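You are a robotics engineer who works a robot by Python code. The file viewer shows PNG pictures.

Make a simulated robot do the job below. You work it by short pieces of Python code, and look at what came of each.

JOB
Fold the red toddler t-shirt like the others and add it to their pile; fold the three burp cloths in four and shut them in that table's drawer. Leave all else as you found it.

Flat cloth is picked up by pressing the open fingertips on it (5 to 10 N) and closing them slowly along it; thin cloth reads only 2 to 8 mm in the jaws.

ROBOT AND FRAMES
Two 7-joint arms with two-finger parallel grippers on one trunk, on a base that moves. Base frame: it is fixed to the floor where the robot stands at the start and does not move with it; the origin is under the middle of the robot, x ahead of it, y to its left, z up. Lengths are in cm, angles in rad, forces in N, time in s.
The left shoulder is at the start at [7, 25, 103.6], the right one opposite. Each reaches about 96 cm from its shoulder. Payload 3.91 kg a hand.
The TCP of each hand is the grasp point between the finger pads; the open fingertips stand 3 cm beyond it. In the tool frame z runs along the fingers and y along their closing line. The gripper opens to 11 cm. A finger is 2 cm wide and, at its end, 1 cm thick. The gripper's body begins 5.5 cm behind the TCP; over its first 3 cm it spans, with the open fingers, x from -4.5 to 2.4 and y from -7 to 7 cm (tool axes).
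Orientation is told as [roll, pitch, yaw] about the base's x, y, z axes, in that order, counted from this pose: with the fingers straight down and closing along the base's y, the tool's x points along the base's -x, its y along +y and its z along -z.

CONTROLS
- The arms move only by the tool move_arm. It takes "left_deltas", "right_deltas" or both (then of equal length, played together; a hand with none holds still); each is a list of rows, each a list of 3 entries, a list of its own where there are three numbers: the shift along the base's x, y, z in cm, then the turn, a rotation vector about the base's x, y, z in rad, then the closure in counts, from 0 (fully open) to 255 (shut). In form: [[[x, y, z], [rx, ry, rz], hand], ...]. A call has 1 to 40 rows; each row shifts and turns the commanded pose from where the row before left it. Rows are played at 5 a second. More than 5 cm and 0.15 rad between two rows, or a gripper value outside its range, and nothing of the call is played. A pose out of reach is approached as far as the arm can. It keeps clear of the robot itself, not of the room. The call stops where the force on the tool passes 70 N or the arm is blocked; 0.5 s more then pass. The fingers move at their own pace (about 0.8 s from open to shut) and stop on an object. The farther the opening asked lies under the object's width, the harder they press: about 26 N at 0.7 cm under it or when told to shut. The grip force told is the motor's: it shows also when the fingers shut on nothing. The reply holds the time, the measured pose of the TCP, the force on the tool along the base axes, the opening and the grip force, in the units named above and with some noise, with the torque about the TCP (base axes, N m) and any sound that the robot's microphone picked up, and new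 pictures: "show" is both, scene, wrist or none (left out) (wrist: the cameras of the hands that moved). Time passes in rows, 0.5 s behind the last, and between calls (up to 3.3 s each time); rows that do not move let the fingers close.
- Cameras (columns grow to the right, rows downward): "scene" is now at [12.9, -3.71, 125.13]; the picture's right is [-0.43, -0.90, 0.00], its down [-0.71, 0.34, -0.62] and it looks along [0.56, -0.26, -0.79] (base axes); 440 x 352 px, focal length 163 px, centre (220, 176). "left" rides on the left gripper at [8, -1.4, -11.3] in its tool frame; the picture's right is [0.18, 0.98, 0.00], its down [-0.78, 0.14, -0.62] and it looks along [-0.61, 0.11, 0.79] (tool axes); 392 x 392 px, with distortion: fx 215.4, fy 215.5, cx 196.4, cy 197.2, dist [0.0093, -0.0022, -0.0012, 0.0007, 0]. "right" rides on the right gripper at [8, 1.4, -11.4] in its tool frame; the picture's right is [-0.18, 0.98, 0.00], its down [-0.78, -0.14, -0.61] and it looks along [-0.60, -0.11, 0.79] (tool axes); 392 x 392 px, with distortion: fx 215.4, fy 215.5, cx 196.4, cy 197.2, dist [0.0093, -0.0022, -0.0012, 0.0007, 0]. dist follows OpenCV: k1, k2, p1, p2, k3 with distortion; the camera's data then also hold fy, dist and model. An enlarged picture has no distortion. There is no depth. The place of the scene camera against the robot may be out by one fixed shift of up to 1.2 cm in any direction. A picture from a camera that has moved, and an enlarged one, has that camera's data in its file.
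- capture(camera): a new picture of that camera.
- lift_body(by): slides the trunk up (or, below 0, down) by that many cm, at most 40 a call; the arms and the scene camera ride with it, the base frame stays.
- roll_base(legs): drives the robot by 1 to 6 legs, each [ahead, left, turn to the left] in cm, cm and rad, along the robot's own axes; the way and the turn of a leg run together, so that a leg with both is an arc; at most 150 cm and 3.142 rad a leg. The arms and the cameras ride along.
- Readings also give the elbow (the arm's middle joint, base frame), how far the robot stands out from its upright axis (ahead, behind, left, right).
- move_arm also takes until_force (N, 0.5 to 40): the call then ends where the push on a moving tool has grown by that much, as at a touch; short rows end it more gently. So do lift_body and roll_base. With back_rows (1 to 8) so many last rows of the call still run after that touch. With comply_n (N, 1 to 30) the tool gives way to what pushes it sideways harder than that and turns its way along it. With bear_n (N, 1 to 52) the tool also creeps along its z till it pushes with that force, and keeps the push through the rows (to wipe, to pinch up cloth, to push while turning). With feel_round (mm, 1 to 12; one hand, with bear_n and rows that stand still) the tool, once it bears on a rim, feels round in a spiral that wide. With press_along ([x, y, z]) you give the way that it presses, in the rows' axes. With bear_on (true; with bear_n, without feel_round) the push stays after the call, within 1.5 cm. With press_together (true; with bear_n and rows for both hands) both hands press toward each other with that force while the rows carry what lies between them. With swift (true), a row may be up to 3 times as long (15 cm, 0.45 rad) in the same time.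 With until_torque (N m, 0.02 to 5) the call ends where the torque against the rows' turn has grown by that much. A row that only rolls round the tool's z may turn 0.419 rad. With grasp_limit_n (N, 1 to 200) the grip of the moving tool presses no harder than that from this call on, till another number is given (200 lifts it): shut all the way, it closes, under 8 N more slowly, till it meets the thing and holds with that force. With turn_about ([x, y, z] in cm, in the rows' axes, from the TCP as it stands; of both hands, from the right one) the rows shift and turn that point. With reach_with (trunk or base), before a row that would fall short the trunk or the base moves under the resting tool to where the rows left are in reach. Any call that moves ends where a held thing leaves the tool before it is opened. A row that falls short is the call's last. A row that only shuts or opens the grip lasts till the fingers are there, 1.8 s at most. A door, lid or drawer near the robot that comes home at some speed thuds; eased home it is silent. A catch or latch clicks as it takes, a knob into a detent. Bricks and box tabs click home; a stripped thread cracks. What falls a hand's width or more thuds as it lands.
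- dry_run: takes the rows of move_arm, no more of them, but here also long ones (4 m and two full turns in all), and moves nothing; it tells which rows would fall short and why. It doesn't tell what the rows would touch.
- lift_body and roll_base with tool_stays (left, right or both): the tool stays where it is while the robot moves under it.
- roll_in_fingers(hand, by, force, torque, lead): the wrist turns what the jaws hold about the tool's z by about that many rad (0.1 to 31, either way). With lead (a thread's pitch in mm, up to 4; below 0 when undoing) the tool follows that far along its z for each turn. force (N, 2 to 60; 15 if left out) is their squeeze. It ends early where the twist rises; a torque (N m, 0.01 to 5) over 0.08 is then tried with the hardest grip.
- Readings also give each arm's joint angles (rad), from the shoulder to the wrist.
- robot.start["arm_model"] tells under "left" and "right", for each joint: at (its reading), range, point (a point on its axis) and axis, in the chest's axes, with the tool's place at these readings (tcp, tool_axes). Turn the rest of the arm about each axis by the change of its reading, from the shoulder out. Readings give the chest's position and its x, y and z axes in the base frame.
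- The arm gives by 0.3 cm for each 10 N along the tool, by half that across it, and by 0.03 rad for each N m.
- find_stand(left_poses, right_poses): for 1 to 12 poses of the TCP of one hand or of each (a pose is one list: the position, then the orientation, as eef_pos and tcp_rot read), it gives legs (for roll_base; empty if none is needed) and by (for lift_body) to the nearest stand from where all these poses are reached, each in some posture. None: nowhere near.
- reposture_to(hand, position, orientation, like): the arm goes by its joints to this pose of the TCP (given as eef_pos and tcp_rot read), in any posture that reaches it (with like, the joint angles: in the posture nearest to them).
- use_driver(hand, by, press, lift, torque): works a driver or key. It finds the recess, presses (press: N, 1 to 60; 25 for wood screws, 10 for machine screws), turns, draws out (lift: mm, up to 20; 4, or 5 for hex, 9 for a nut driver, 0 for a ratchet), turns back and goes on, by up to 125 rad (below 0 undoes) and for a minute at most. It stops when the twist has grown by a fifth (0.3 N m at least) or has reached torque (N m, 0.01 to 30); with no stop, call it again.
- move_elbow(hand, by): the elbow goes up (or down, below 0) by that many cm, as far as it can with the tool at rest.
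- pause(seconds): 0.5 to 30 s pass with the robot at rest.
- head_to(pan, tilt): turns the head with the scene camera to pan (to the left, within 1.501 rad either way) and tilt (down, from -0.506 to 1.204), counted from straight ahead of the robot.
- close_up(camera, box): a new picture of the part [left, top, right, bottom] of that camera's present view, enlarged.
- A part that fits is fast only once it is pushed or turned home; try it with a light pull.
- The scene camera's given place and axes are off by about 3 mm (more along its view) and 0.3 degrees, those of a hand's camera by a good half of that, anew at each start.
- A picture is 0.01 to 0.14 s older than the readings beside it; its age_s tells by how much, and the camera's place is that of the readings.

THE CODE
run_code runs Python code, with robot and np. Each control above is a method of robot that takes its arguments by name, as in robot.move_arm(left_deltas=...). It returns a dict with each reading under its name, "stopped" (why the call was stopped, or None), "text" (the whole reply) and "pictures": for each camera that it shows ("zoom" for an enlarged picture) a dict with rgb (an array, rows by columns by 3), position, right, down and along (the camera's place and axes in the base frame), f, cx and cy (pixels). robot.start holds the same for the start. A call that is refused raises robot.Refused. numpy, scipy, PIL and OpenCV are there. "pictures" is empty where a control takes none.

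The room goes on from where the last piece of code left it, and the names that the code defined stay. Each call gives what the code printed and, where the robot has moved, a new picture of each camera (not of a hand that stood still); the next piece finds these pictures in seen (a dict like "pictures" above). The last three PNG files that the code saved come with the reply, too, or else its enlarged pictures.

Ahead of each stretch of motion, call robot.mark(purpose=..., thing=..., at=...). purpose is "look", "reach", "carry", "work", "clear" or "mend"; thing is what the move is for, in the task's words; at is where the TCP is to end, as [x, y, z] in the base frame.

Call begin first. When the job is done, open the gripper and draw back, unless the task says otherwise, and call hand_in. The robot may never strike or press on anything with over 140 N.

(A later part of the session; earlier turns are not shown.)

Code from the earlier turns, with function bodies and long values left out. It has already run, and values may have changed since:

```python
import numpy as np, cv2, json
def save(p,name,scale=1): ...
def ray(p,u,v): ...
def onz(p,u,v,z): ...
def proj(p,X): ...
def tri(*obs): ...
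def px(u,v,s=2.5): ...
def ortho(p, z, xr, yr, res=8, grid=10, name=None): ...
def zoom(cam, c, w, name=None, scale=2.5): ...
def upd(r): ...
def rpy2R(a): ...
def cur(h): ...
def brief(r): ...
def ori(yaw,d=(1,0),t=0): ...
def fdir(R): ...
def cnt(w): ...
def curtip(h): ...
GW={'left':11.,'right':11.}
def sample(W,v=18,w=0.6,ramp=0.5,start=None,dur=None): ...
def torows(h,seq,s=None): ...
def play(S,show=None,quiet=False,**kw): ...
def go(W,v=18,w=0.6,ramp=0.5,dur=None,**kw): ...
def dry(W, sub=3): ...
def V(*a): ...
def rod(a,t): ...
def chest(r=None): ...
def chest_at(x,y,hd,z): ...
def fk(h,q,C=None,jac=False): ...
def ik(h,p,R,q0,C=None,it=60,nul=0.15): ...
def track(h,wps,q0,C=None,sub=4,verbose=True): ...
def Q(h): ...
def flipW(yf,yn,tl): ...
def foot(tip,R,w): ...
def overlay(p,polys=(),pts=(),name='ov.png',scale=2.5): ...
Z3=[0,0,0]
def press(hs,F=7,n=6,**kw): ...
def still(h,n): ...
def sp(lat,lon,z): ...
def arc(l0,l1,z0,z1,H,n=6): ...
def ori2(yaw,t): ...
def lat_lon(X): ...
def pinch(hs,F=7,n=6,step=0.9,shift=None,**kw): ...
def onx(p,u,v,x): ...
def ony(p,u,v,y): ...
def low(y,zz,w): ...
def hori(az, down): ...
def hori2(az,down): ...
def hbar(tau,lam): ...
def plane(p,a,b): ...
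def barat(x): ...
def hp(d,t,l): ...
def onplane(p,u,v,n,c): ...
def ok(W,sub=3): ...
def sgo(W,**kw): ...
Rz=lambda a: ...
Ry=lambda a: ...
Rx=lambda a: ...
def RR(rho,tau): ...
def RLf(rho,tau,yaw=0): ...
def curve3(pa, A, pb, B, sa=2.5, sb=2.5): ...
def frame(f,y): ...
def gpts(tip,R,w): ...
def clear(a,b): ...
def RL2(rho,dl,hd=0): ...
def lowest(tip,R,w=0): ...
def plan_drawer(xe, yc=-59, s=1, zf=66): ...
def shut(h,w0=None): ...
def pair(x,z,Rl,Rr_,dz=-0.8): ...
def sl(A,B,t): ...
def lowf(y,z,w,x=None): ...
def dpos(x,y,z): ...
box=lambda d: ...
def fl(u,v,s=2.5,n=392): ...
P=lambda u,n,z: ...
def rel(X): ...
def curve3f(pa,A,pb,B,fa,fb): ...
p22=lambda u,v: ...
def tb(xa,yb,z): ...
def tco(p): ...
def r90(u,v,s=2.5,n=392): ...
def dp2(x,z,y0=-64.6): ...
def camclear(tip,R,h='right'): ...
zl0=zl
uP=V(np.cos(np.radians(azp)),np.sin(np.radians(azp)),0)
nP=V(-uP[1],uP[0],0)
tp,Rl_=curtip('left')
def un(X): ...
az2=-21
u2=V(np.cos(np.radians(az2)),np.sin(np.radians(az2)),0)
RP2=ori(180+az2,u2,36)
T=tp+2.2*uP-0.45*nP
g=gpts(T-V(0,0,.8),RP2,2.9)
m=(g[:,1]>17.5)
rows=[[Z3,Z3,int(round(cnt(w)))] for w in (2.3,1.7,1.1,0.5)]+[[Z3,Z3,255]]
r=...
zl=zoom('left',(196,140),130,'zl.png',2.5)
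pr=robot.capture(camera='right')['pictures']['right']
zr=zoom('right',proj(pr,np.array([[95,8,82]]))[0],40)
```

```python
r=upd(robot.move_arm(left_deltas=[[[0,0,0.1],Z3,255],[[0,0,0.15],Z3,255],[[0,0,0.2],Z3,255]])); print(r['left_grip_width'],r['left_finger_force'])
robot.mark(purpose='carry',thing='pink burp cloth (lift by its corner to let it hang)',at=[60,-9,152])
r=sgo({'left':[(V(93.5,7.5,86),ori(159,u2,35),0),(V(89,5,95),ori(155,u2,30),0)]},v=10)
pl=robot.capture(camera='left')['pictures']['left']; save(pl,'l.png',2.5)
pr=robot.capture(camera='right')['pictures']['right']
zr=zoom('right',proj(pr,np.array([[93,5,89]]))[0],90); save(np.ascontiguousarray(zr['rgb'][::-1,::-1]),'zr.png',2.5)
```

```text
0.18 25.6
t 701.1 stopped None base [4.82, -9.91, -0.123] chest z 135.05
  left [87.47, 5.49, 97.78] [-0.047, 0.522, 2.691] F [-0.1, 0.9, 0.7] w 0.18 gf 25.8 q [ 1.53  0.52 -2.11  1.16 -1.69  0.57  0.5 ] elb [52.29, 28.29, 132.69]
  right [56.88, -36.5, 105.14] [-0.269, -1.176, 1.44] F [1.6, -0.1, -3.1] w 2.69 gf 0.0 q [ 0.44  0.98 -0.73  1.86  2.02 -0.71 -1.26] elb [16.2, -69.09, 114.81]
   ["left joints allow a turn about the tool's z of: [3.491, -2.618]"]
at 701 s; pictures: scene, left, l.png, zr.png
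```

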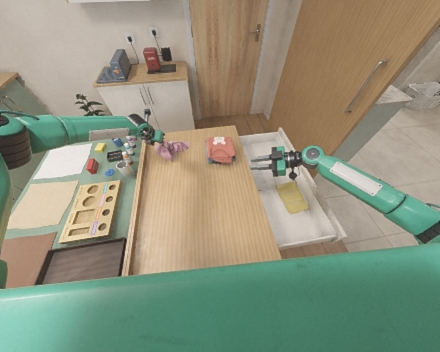

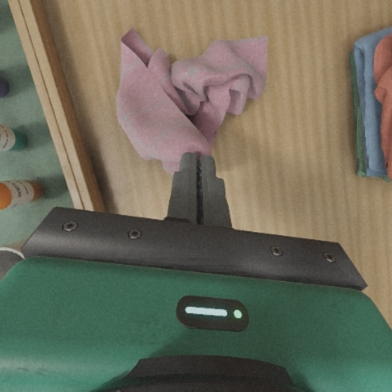

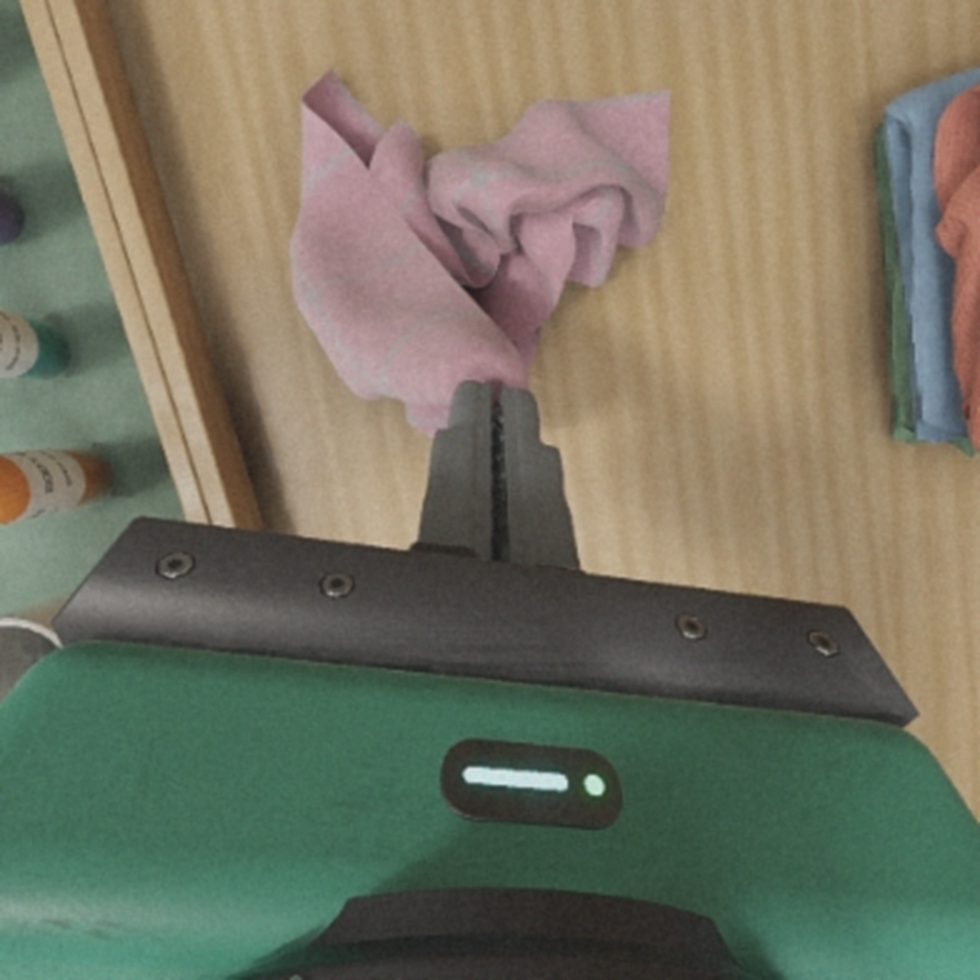

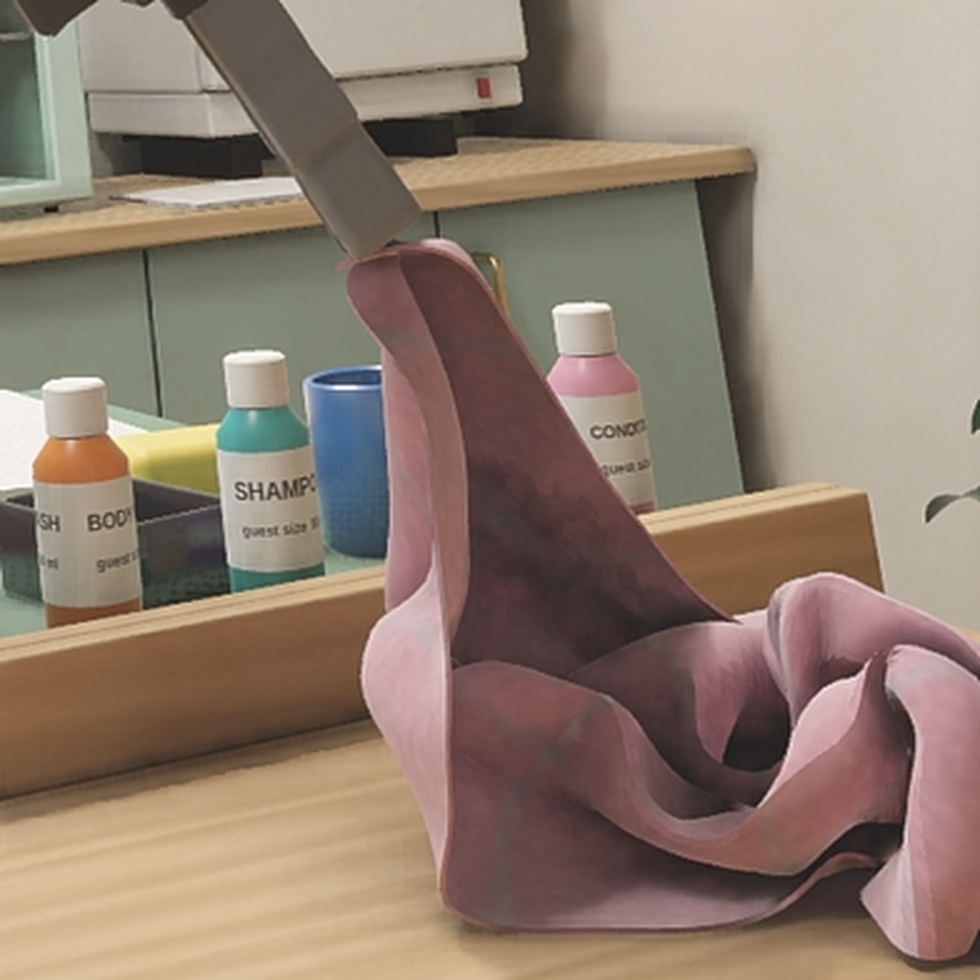

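```python
WL=[(V(82,2,110),ori(145,(1,-.6),16),0),(V(71,-4,131),ori(126,(1,-1),4),0),(V(59,-10,149),ori(108,(-.3,1),6),0)]
Rr_=curtip('right')[1]; Rw=ori(85,(0,1),110)
WR=[(V(57.5,-34,105.5),sl(Rr_,Rw,.3),2.8),(V(57,-34,108),sl(Rr_,Rw,.67),2.8),(V(56,-34,110),Rw,2.8)]
r=sgo({'left':WL,'right':WR},v=15,w=0.5,ramp=0.8)
robot.pause(seconds=1.0)
ps=robot.capture(camera='scene')['pictures']['scene']
zs=zoom('scene',proj(ps,np.array([[58,-12,126]]))[0],190,'zs.png',2.2)
pl=robot.capture(camera='left')['pictures']['left']; save(pl,'l.png',2.5)
pr=robot.capture(camera='right')['pictures']['right']; save(np.ascontiguousarray(pr['rgb'][::-1,::-1]),'r.png',2.5)
```

```text
t 707.6 stopped None base [4.82, -9.91, -0.123] chest z 135.15
  left [59.18, -10.27, 151.83] [0.0, -0.107, 1.887] F [-0.3, 0.7, 0.4] w 0.18 gf 26.1 q [ 2.37  0.29 -1.81  1.35 -0.85  1.86 -0.1 ] elb [43.3, 20.5, 162.69]
  right [55.98, -36.89, 108.98] [2.908, -1.215, -1.325] F [2.2, -0.4, -5.9] w 2.69 gf 0.1 q [ 0.31  0.56 -0.35  1.46  2.54 -1.46 -1.5 ] elb [18.62, -57.51, 103.31]
   ["left joints allow a turn about the tool's z of: [2.967, -3.491]", "right joints allow a turn about the tool's z of: [4.712, -1.745]"]
at 710 s; pictures: scene, right, left, zs.png, l.png, r.png
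```

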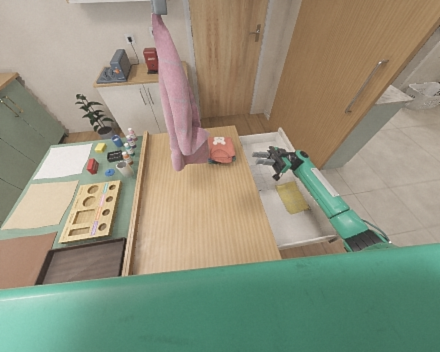

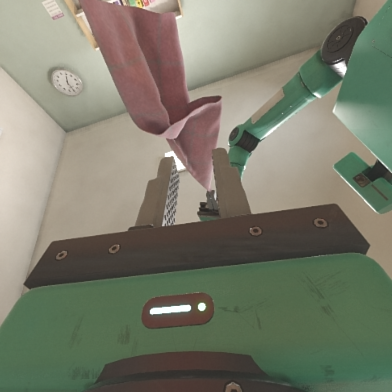

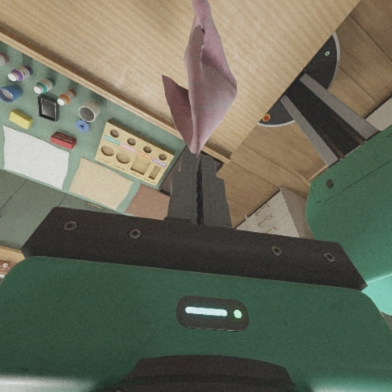

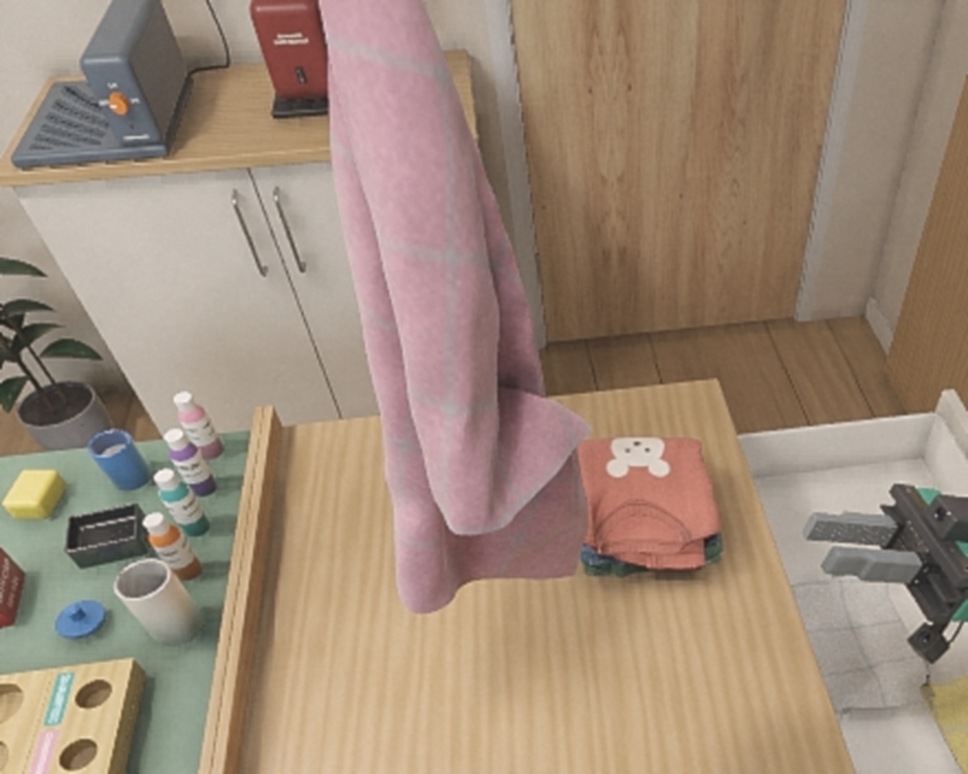

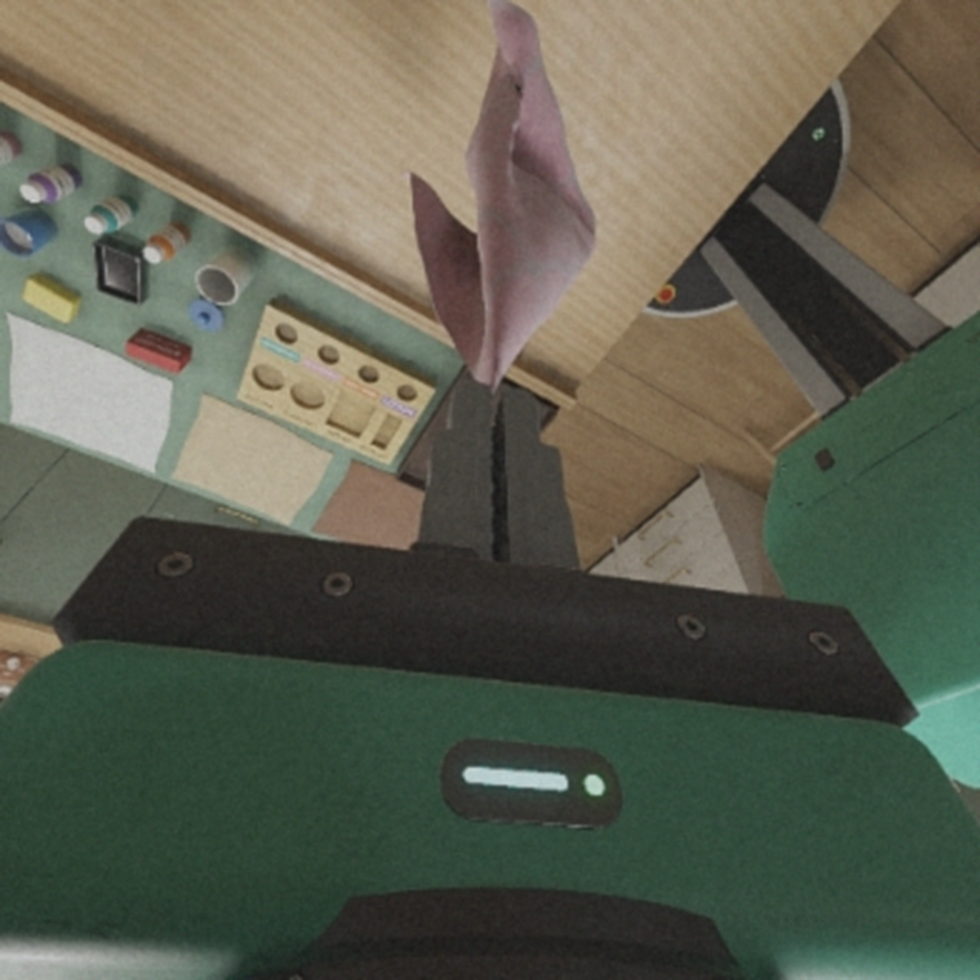

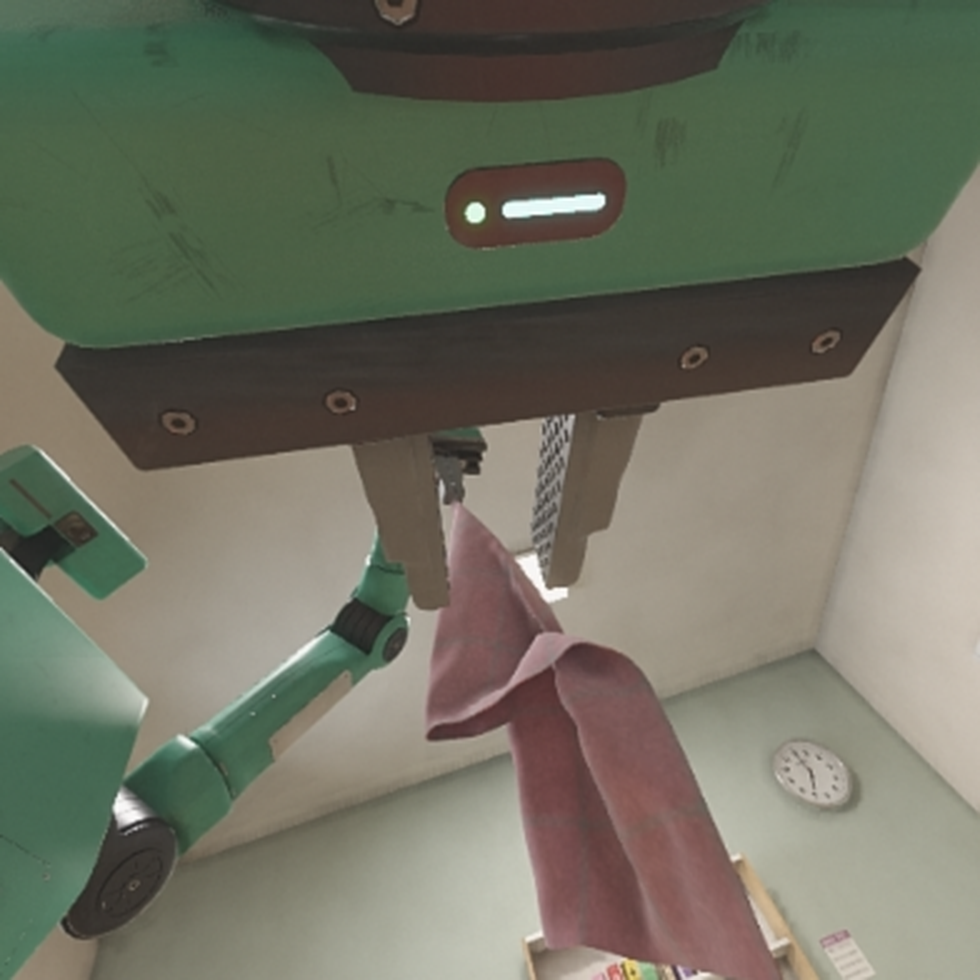

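```python
ps=robot.capture(camera='scene')['pictures']['scene']
pl=robot.capture(camera='left')['pictures']['left']
pr=robot.capture(camera='right')['pictures']['right']
zr=zoom('right',fl(570,740),200); save(np.ascontiguousarray(zr['rgb'][::-1,::-1]),'zr.png',2.5)
zl=zoom('left',(200,80),165,'zl.png',2.5)
zs=zoom('scene',(185,135),95,'zs.png',2.2)
```

```text
at 711 s; pictures: zr.png, zl.png, zs.png
```

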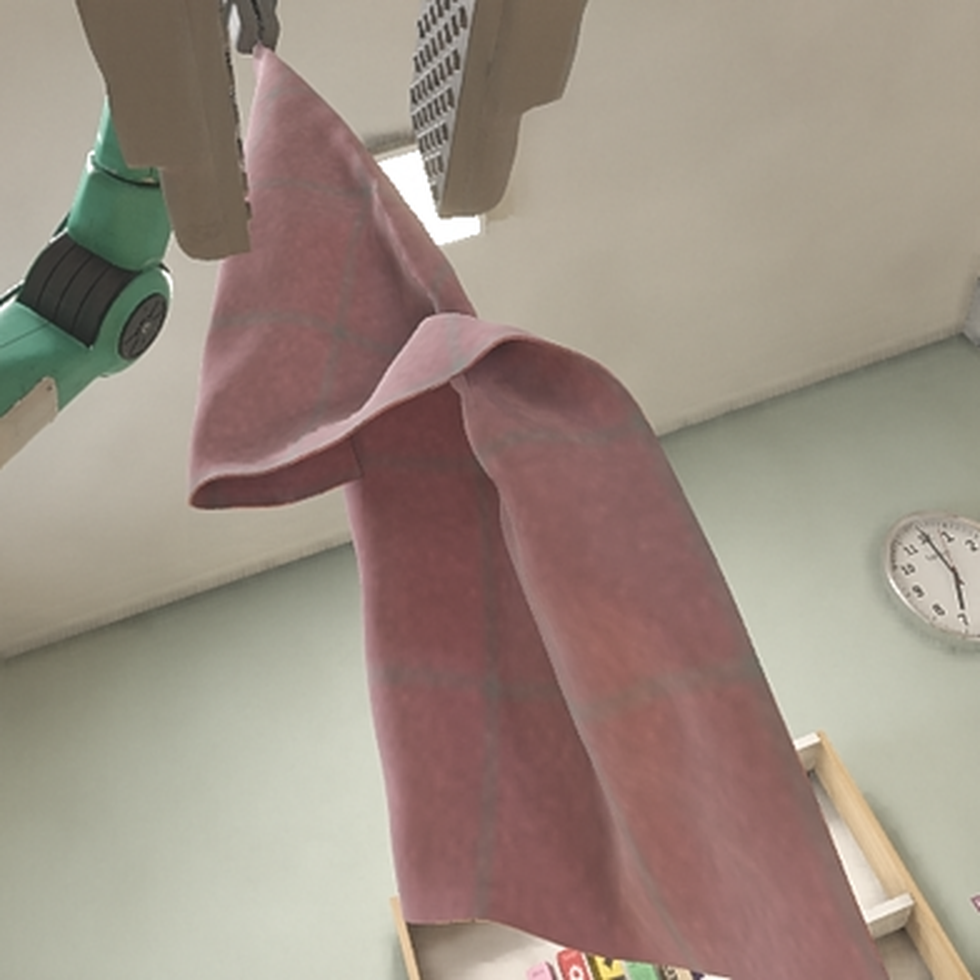

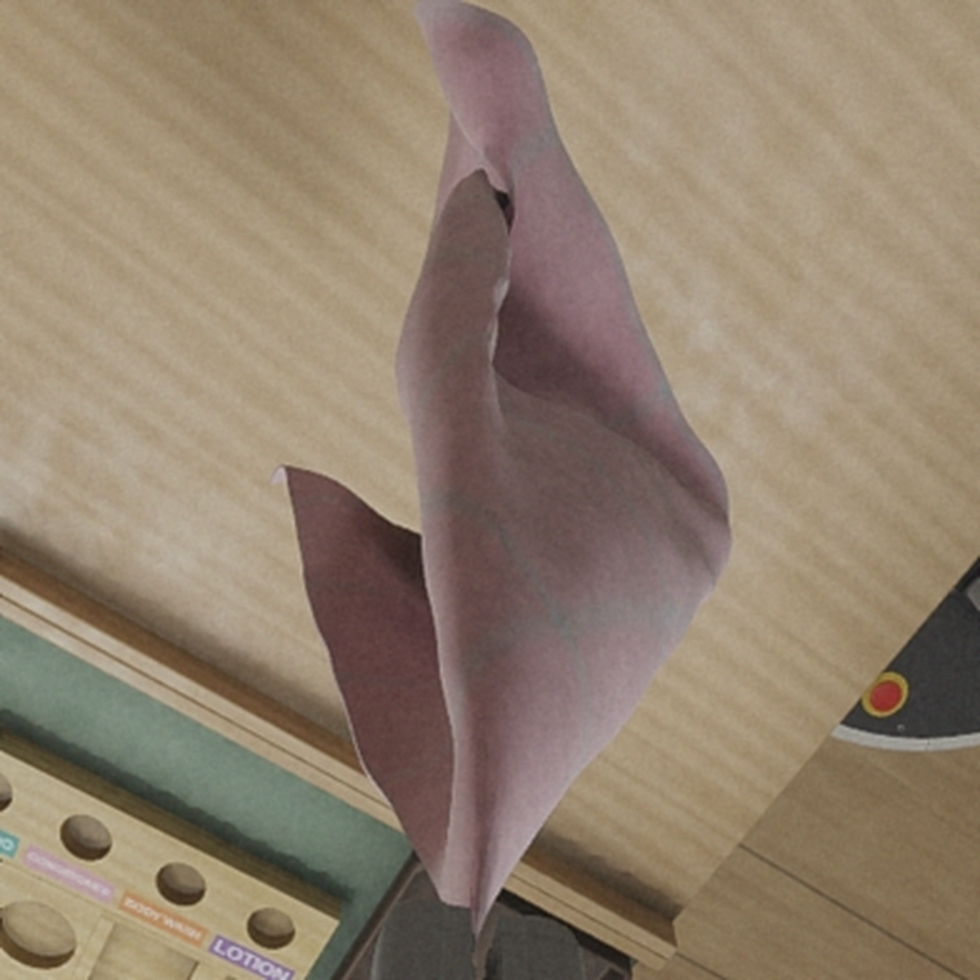

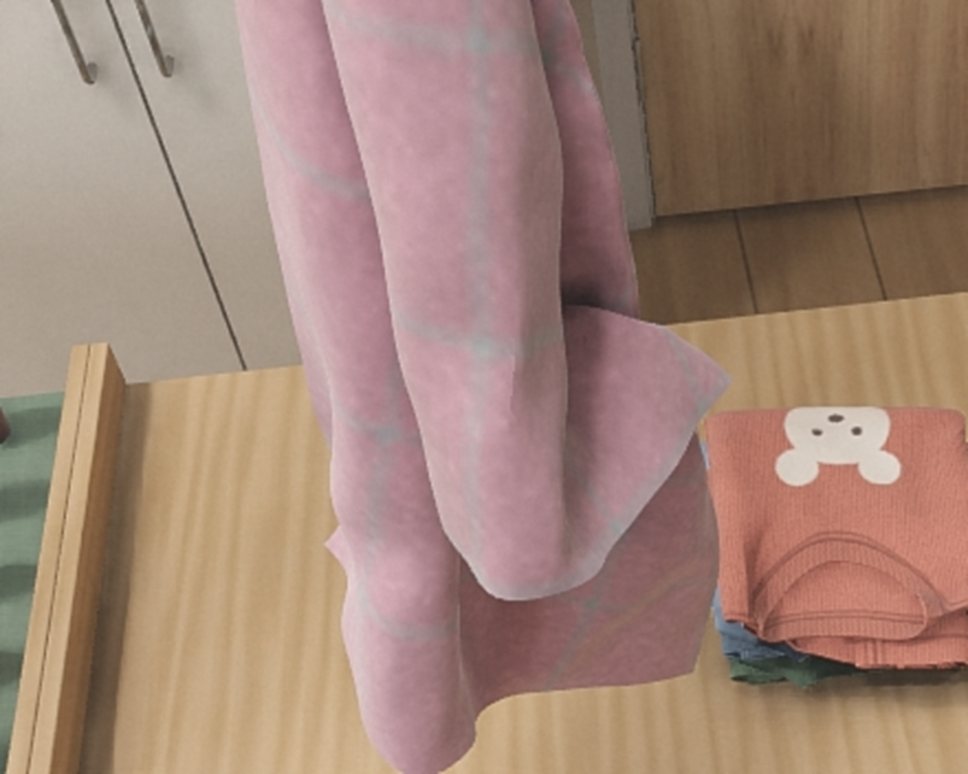

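```python
X,e=tri((zs,*p22(325,542)),(zl,*px(275,480))); print('corner',X.round(1),e)
print('flap base',[onz(zl,*px(420,535),zz).round(1) for zz in (X[2]-4,X[2]-2)])
tl,Rl_=curtip('left')
L=(V(55,-10,151),Rz(-96)*Rl_,0)
robot.mark(purpose='carry',thing='pink burp cloth (turn its second corner to the right hand)',at=(L[0]-3*fdir(L[1])).round(1).tolist())
r=sgo({'left':[L]},v=10,w=0.42,ramp=1.0)
robot.pause(seconds=1.0)
ps=robot.capture(camera='scene')['pictures']['scene']
pl=robot.capture(camera='left')['pictures']['left']
pr=robot.capture(camera='right')['pictures']['right']
zr=zoom('right',fl(570,760),200); save(np.ascontiguousarray(zr['rgb'][::-1,::-1]),'zr.png',2.5)
zl=zoom('left',(190,80),165,'zl.png',2.5)
zs=zoom('scene',(188,140),110,'zs.png',2.2)
```

```text
corner [ 63.7  -2.8 113.1] [0.3, 0.3]
flap base [array([ 58. ,  -2. , 109.1]), array([ 58.2,  -2.7, 111.1])]
t 716.1 stopped None base [4.82, -9.91, -0.123] chest z 135.04
  left [54.67, -10.01, 154.03] [0.0, -0.106, 0.209] F [-0.2, 0.9, 0.3] w 0.18 gf 26.1 q [ 2.37  0.38 -1.62  1.52 -0.94  1.83 -1.62] elb [42.81, 23.9, 162.1]
  right [55.97, -36.88, 108.99] [2.908, -1.215, -1.325] F [2.0, -0.5, -5.7] w 2.69 gf 0.1 q [ 0.31  0.56 -0.34  1.47  2.54 -1.45 -1.49] elb [18.61, -57.48, 103.18]
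   ["left joints allow a turn about the tool's z of: [1.396, -5.236]"]
at 718 s; pictures: scene, left, zr.png, zl.png, zs.png
```

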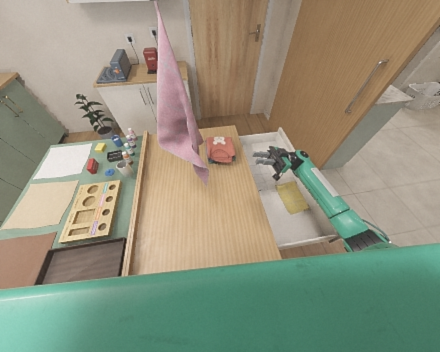

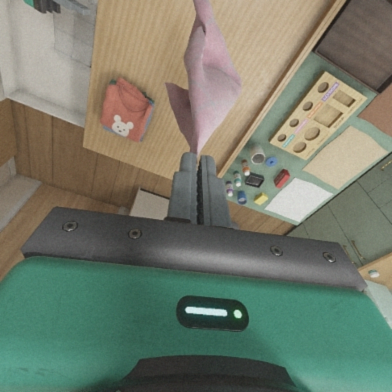

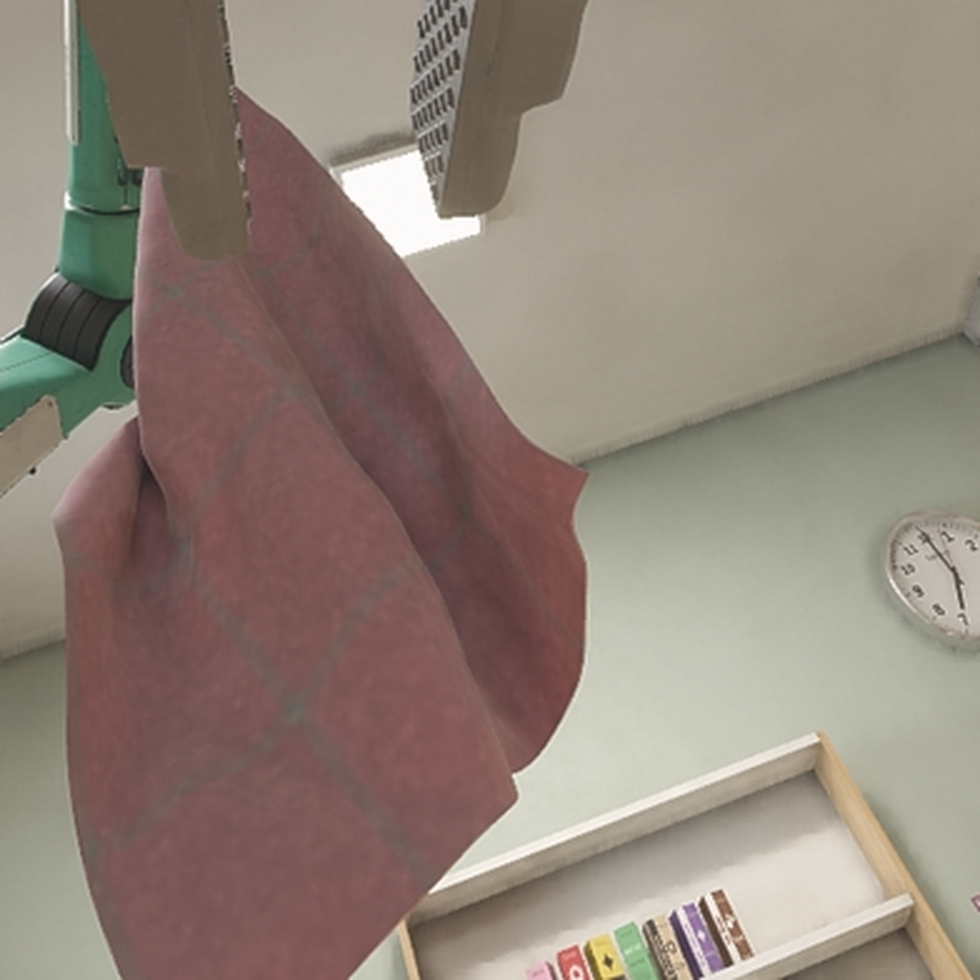

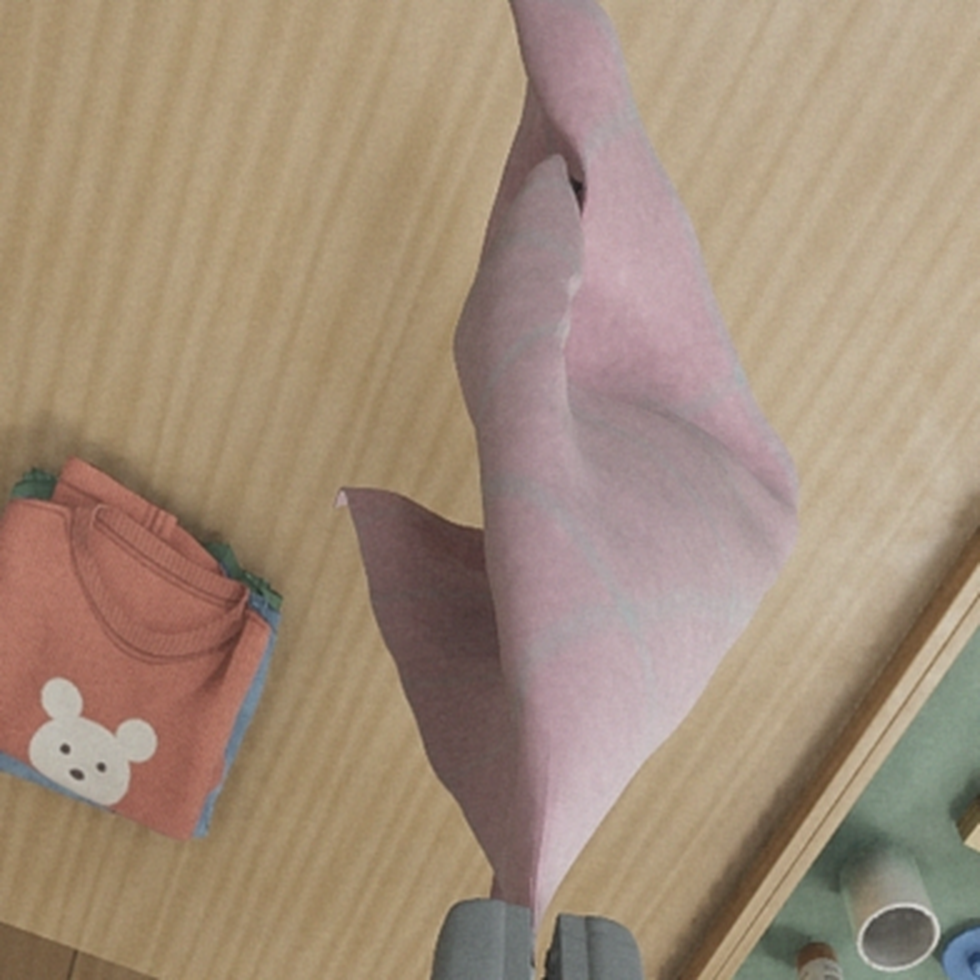

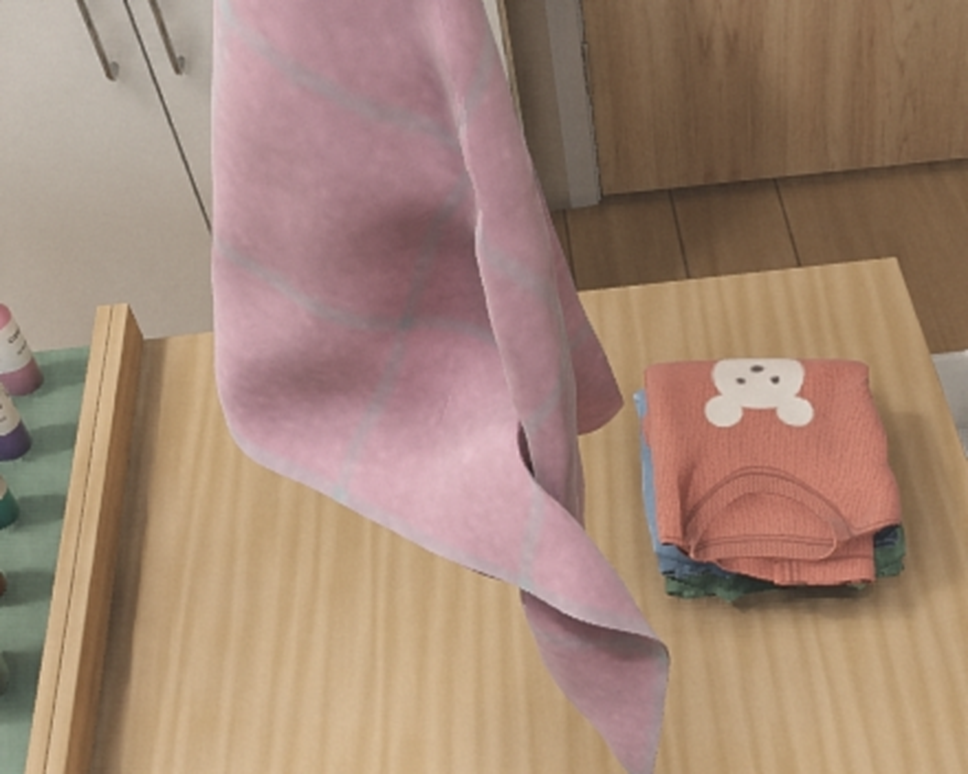

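```python
print('tip',tri((zr,*fl(590,472)),(zl,*px(337,507))))
print('bend',tri((zs,*p22(622,402)),(zl,*px(342,490))))
print('long edge (l vs r)'); curve3f(zl,[(350,510),(365,570),(380,630),(410,710),(435,775)],zr,[(590,472),(545,452),(510,420),(460,340),(400,258),(320,165)],px,fl)
print('long edge (s vs r)'); curve3f(zs,[(620,395),(603,350),(580,290),(555,225)],zr,[(590,472),(545,452),(510,420),(460,340),(400,258),(320,165)],p22,fl)
print('bottom edge (l vs r)'); curve3f(zl,[(360,488),(400,497),(440,517),(480,528)],zr,[(590,472),(573,515),(585,570),(585,660),(560,730),(520,772)],px,fl)
print('near fold bottom',tri((zr,*fl(516,800)),(zs,*p22(583,520))))
```

```text
tip (array([ 63.4 , -15.27, 114.9 ]), [0.59, 0.59])
bend (array([ 61.78, -15.44, 116.17]), [0.5, 0.5])
long edge (l vs r)
(350, 510) -> [516. 426.] [ 62.3 -14.7 117.6] [0.43, 0.43]
(365, 570) -> [547. 453.] [ 63.6 -13.4 117.4] [0.0, 0.0]
(380, 630) -> [454. 332.] [ 62.7 -12.4 123.9] [0.01, 0.01]
(410, 710) -> [402. 261.] [ 62.3 -11.1 129.3] [0.01, 0.01]
(435, 775) -> [359. 210.] [ 61.6 -10.2 133.8] [0.01, 0.01]
long edge (s vs r)
(620, 395) -> [590. 472.] [ 63.7 -16.1 114.8] [0.0, 0.0]
(603, 350) -> [494. 395.] [ 62.2 -15.5 118.5] [0.01, 0.01]
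(580, 290) -> [458. 337.] [ 62.1 -14.9 121.6] [0.0, 0.0]
(555, 225) -> [421. 286.] [ 61.8 -14.3 124.8] [0.01, 0.01]
bottom edge (l vs r)
(360, 488) -> [585. 579.] [ 62.6 -14.5 112.7] [0.0, 0.0]
(400, 497) -> [585. 623.] [ 62.5 -13.  112.3] [0.0, 0.0]
(440, 517) -> [585. 651.] [ 62.6 -11.3 112.3] [0.0, 0.0]
(480, 528) -> [577. 682.] [ 62.4  -9.8 112.2] [0.01, 0.01]
near fold bottom (array([ 59.88, -13.17, 109.76]), [1.43, 1.43])
at 718 s; pictures: none, as the robot has not moved
```

```python
fg=V(0,0.87,0.5); fg/=np.linalg.norm(fg)
Rg=frame(fg,(-1,0,0))
Tg=V(62.6,-13.8,115.3)
robot.mark(purpose='reach',thing='second corner of the pink burp cloth',at=(Tg-3*fg).round(1).tolist())
r=sgo({'right':[(V(61,-25,110.6),sl(curtip('right')[1],Rg,.7),3.0),(Tg-5.2*fg,Rg,3.0)]},v=12,w=0.5)
pr=robot.capture(camera='right')['pictures']['right']
zr=zoom('right',(196,140),170,None); save(np.ascontiguousarray(zr['rgb'][::-1,::-1]),'zr.png',2.5)
ps=robot.capture(camera='scene')['pictures']['scene']
zs=zoom('scene',proj(ps,np.array([[62,-17,115]]))[0],60,'zs.png',2.2)
pl=robot.capture(camera='left')['pictures']['left']
zl=zoom('left',proj(pl,np.array([[62,-15,115]]))[0],90,'zl.png',2.5)
```

```text
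t 720.6 stopped None base [4.82, -9.9, -0.123] chest z 135.1
  left [54.75, -9.94, 154.05] [0.0, -0.106, 0.209] F [-0.1, 0.8, 0.5] w 0.18 gf 26.4 q [ 2.37  0.38 -1.62  1.52 -0.94  1.83 -1.62] elb [42.8, 23.91, 162.17]
  right [62.64, -20.92, 111.26] [3.137, -1.047, -1.566] F [2.2, -0.6, -6.7] w 2.99 gf 0.0 q [ 0.44  0.23 -0.44  1.34  2.47 -1.31 -1.61] elb [26.21, -45.61, 100.49]
   ["right joints allow a turn about the tool's z of: [4.712, -1.571]"]
at 721 s; pictures: scene, right, zr.png, zs.png, zl.png
```

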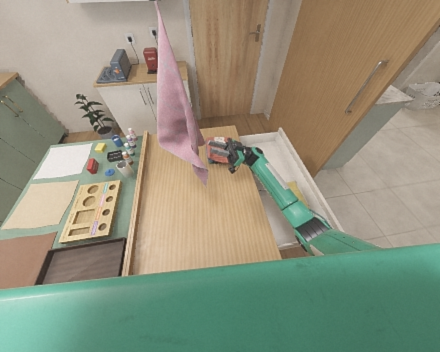

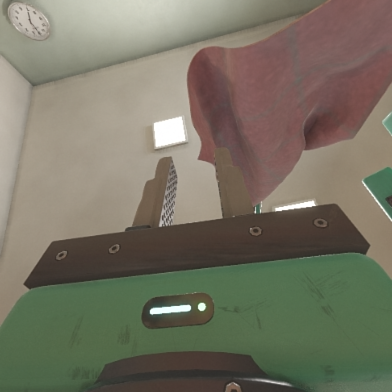

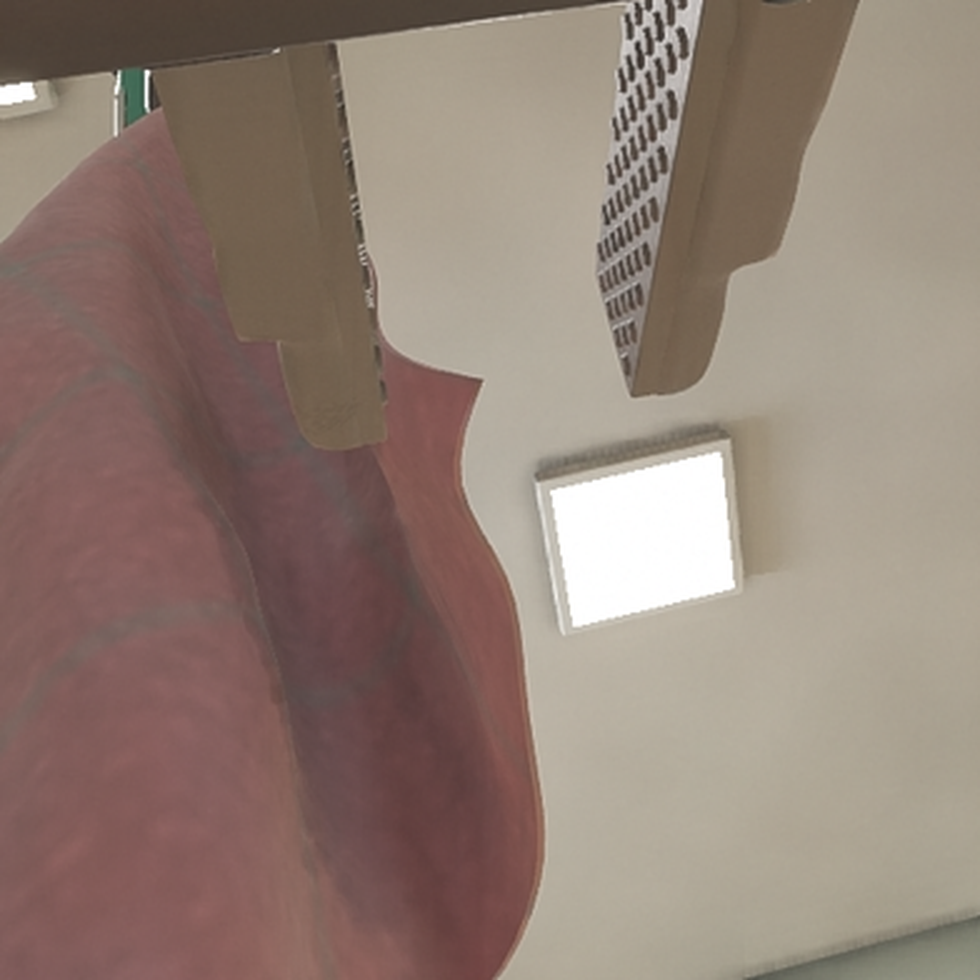

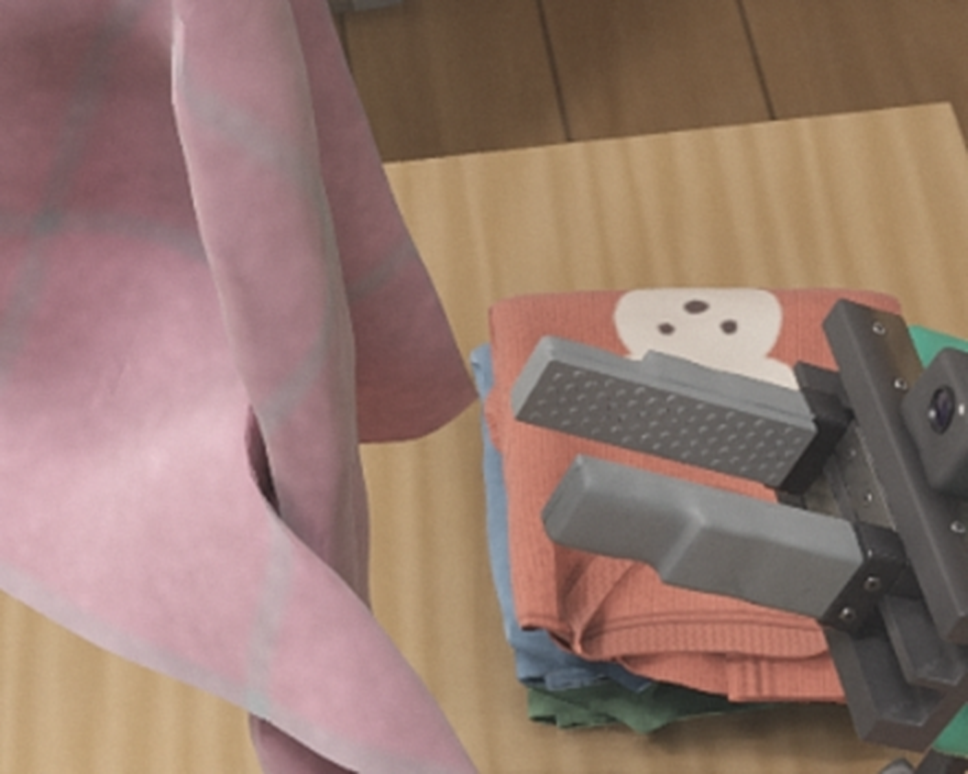

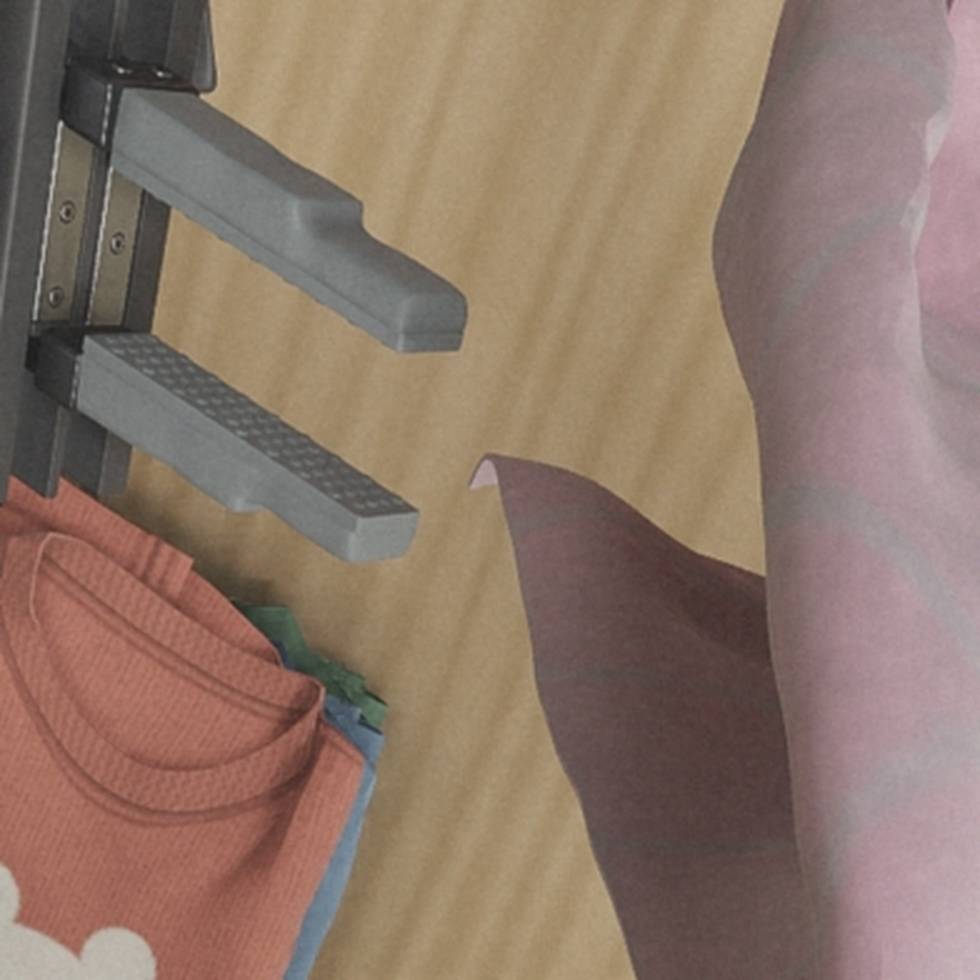

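```python
C,e=tri((zr,*fl(483,380)),(zs,*p22(478,397))); print(C,e)
tp=curtip('right')[0]
Tg=V(61.9,C[1]+2.1,C[2]+0.75); print(Tg)
r=sgo({'right':[(Tg-3.4*fg,Rg,3.0),(Tg,Rg,3.0)]},v=7,quiet=True)
shut('right')
pr=robot.capture(camera='right')['pictures']['right']
zr=zoom('right',(196,150),130,None); save(np.ascontiguousarray(zr['rgb'][::-1,::-1]),'zr.png',2.5)
pl=robot.capture(camera='left')['pictures']['left']
zl=zoom('left',proj(pl,np.array([[62,-15,115]]))[0],90,'zl.png',2.5)
```

```text
[ 62.71 -16.66 114.37] [0.1, 0.1]
[ 61.9  -14.56 115.12]
right w 0.21 gf 26.1
at 724 s; pictures: scene, right, zr.png, zl.png
```

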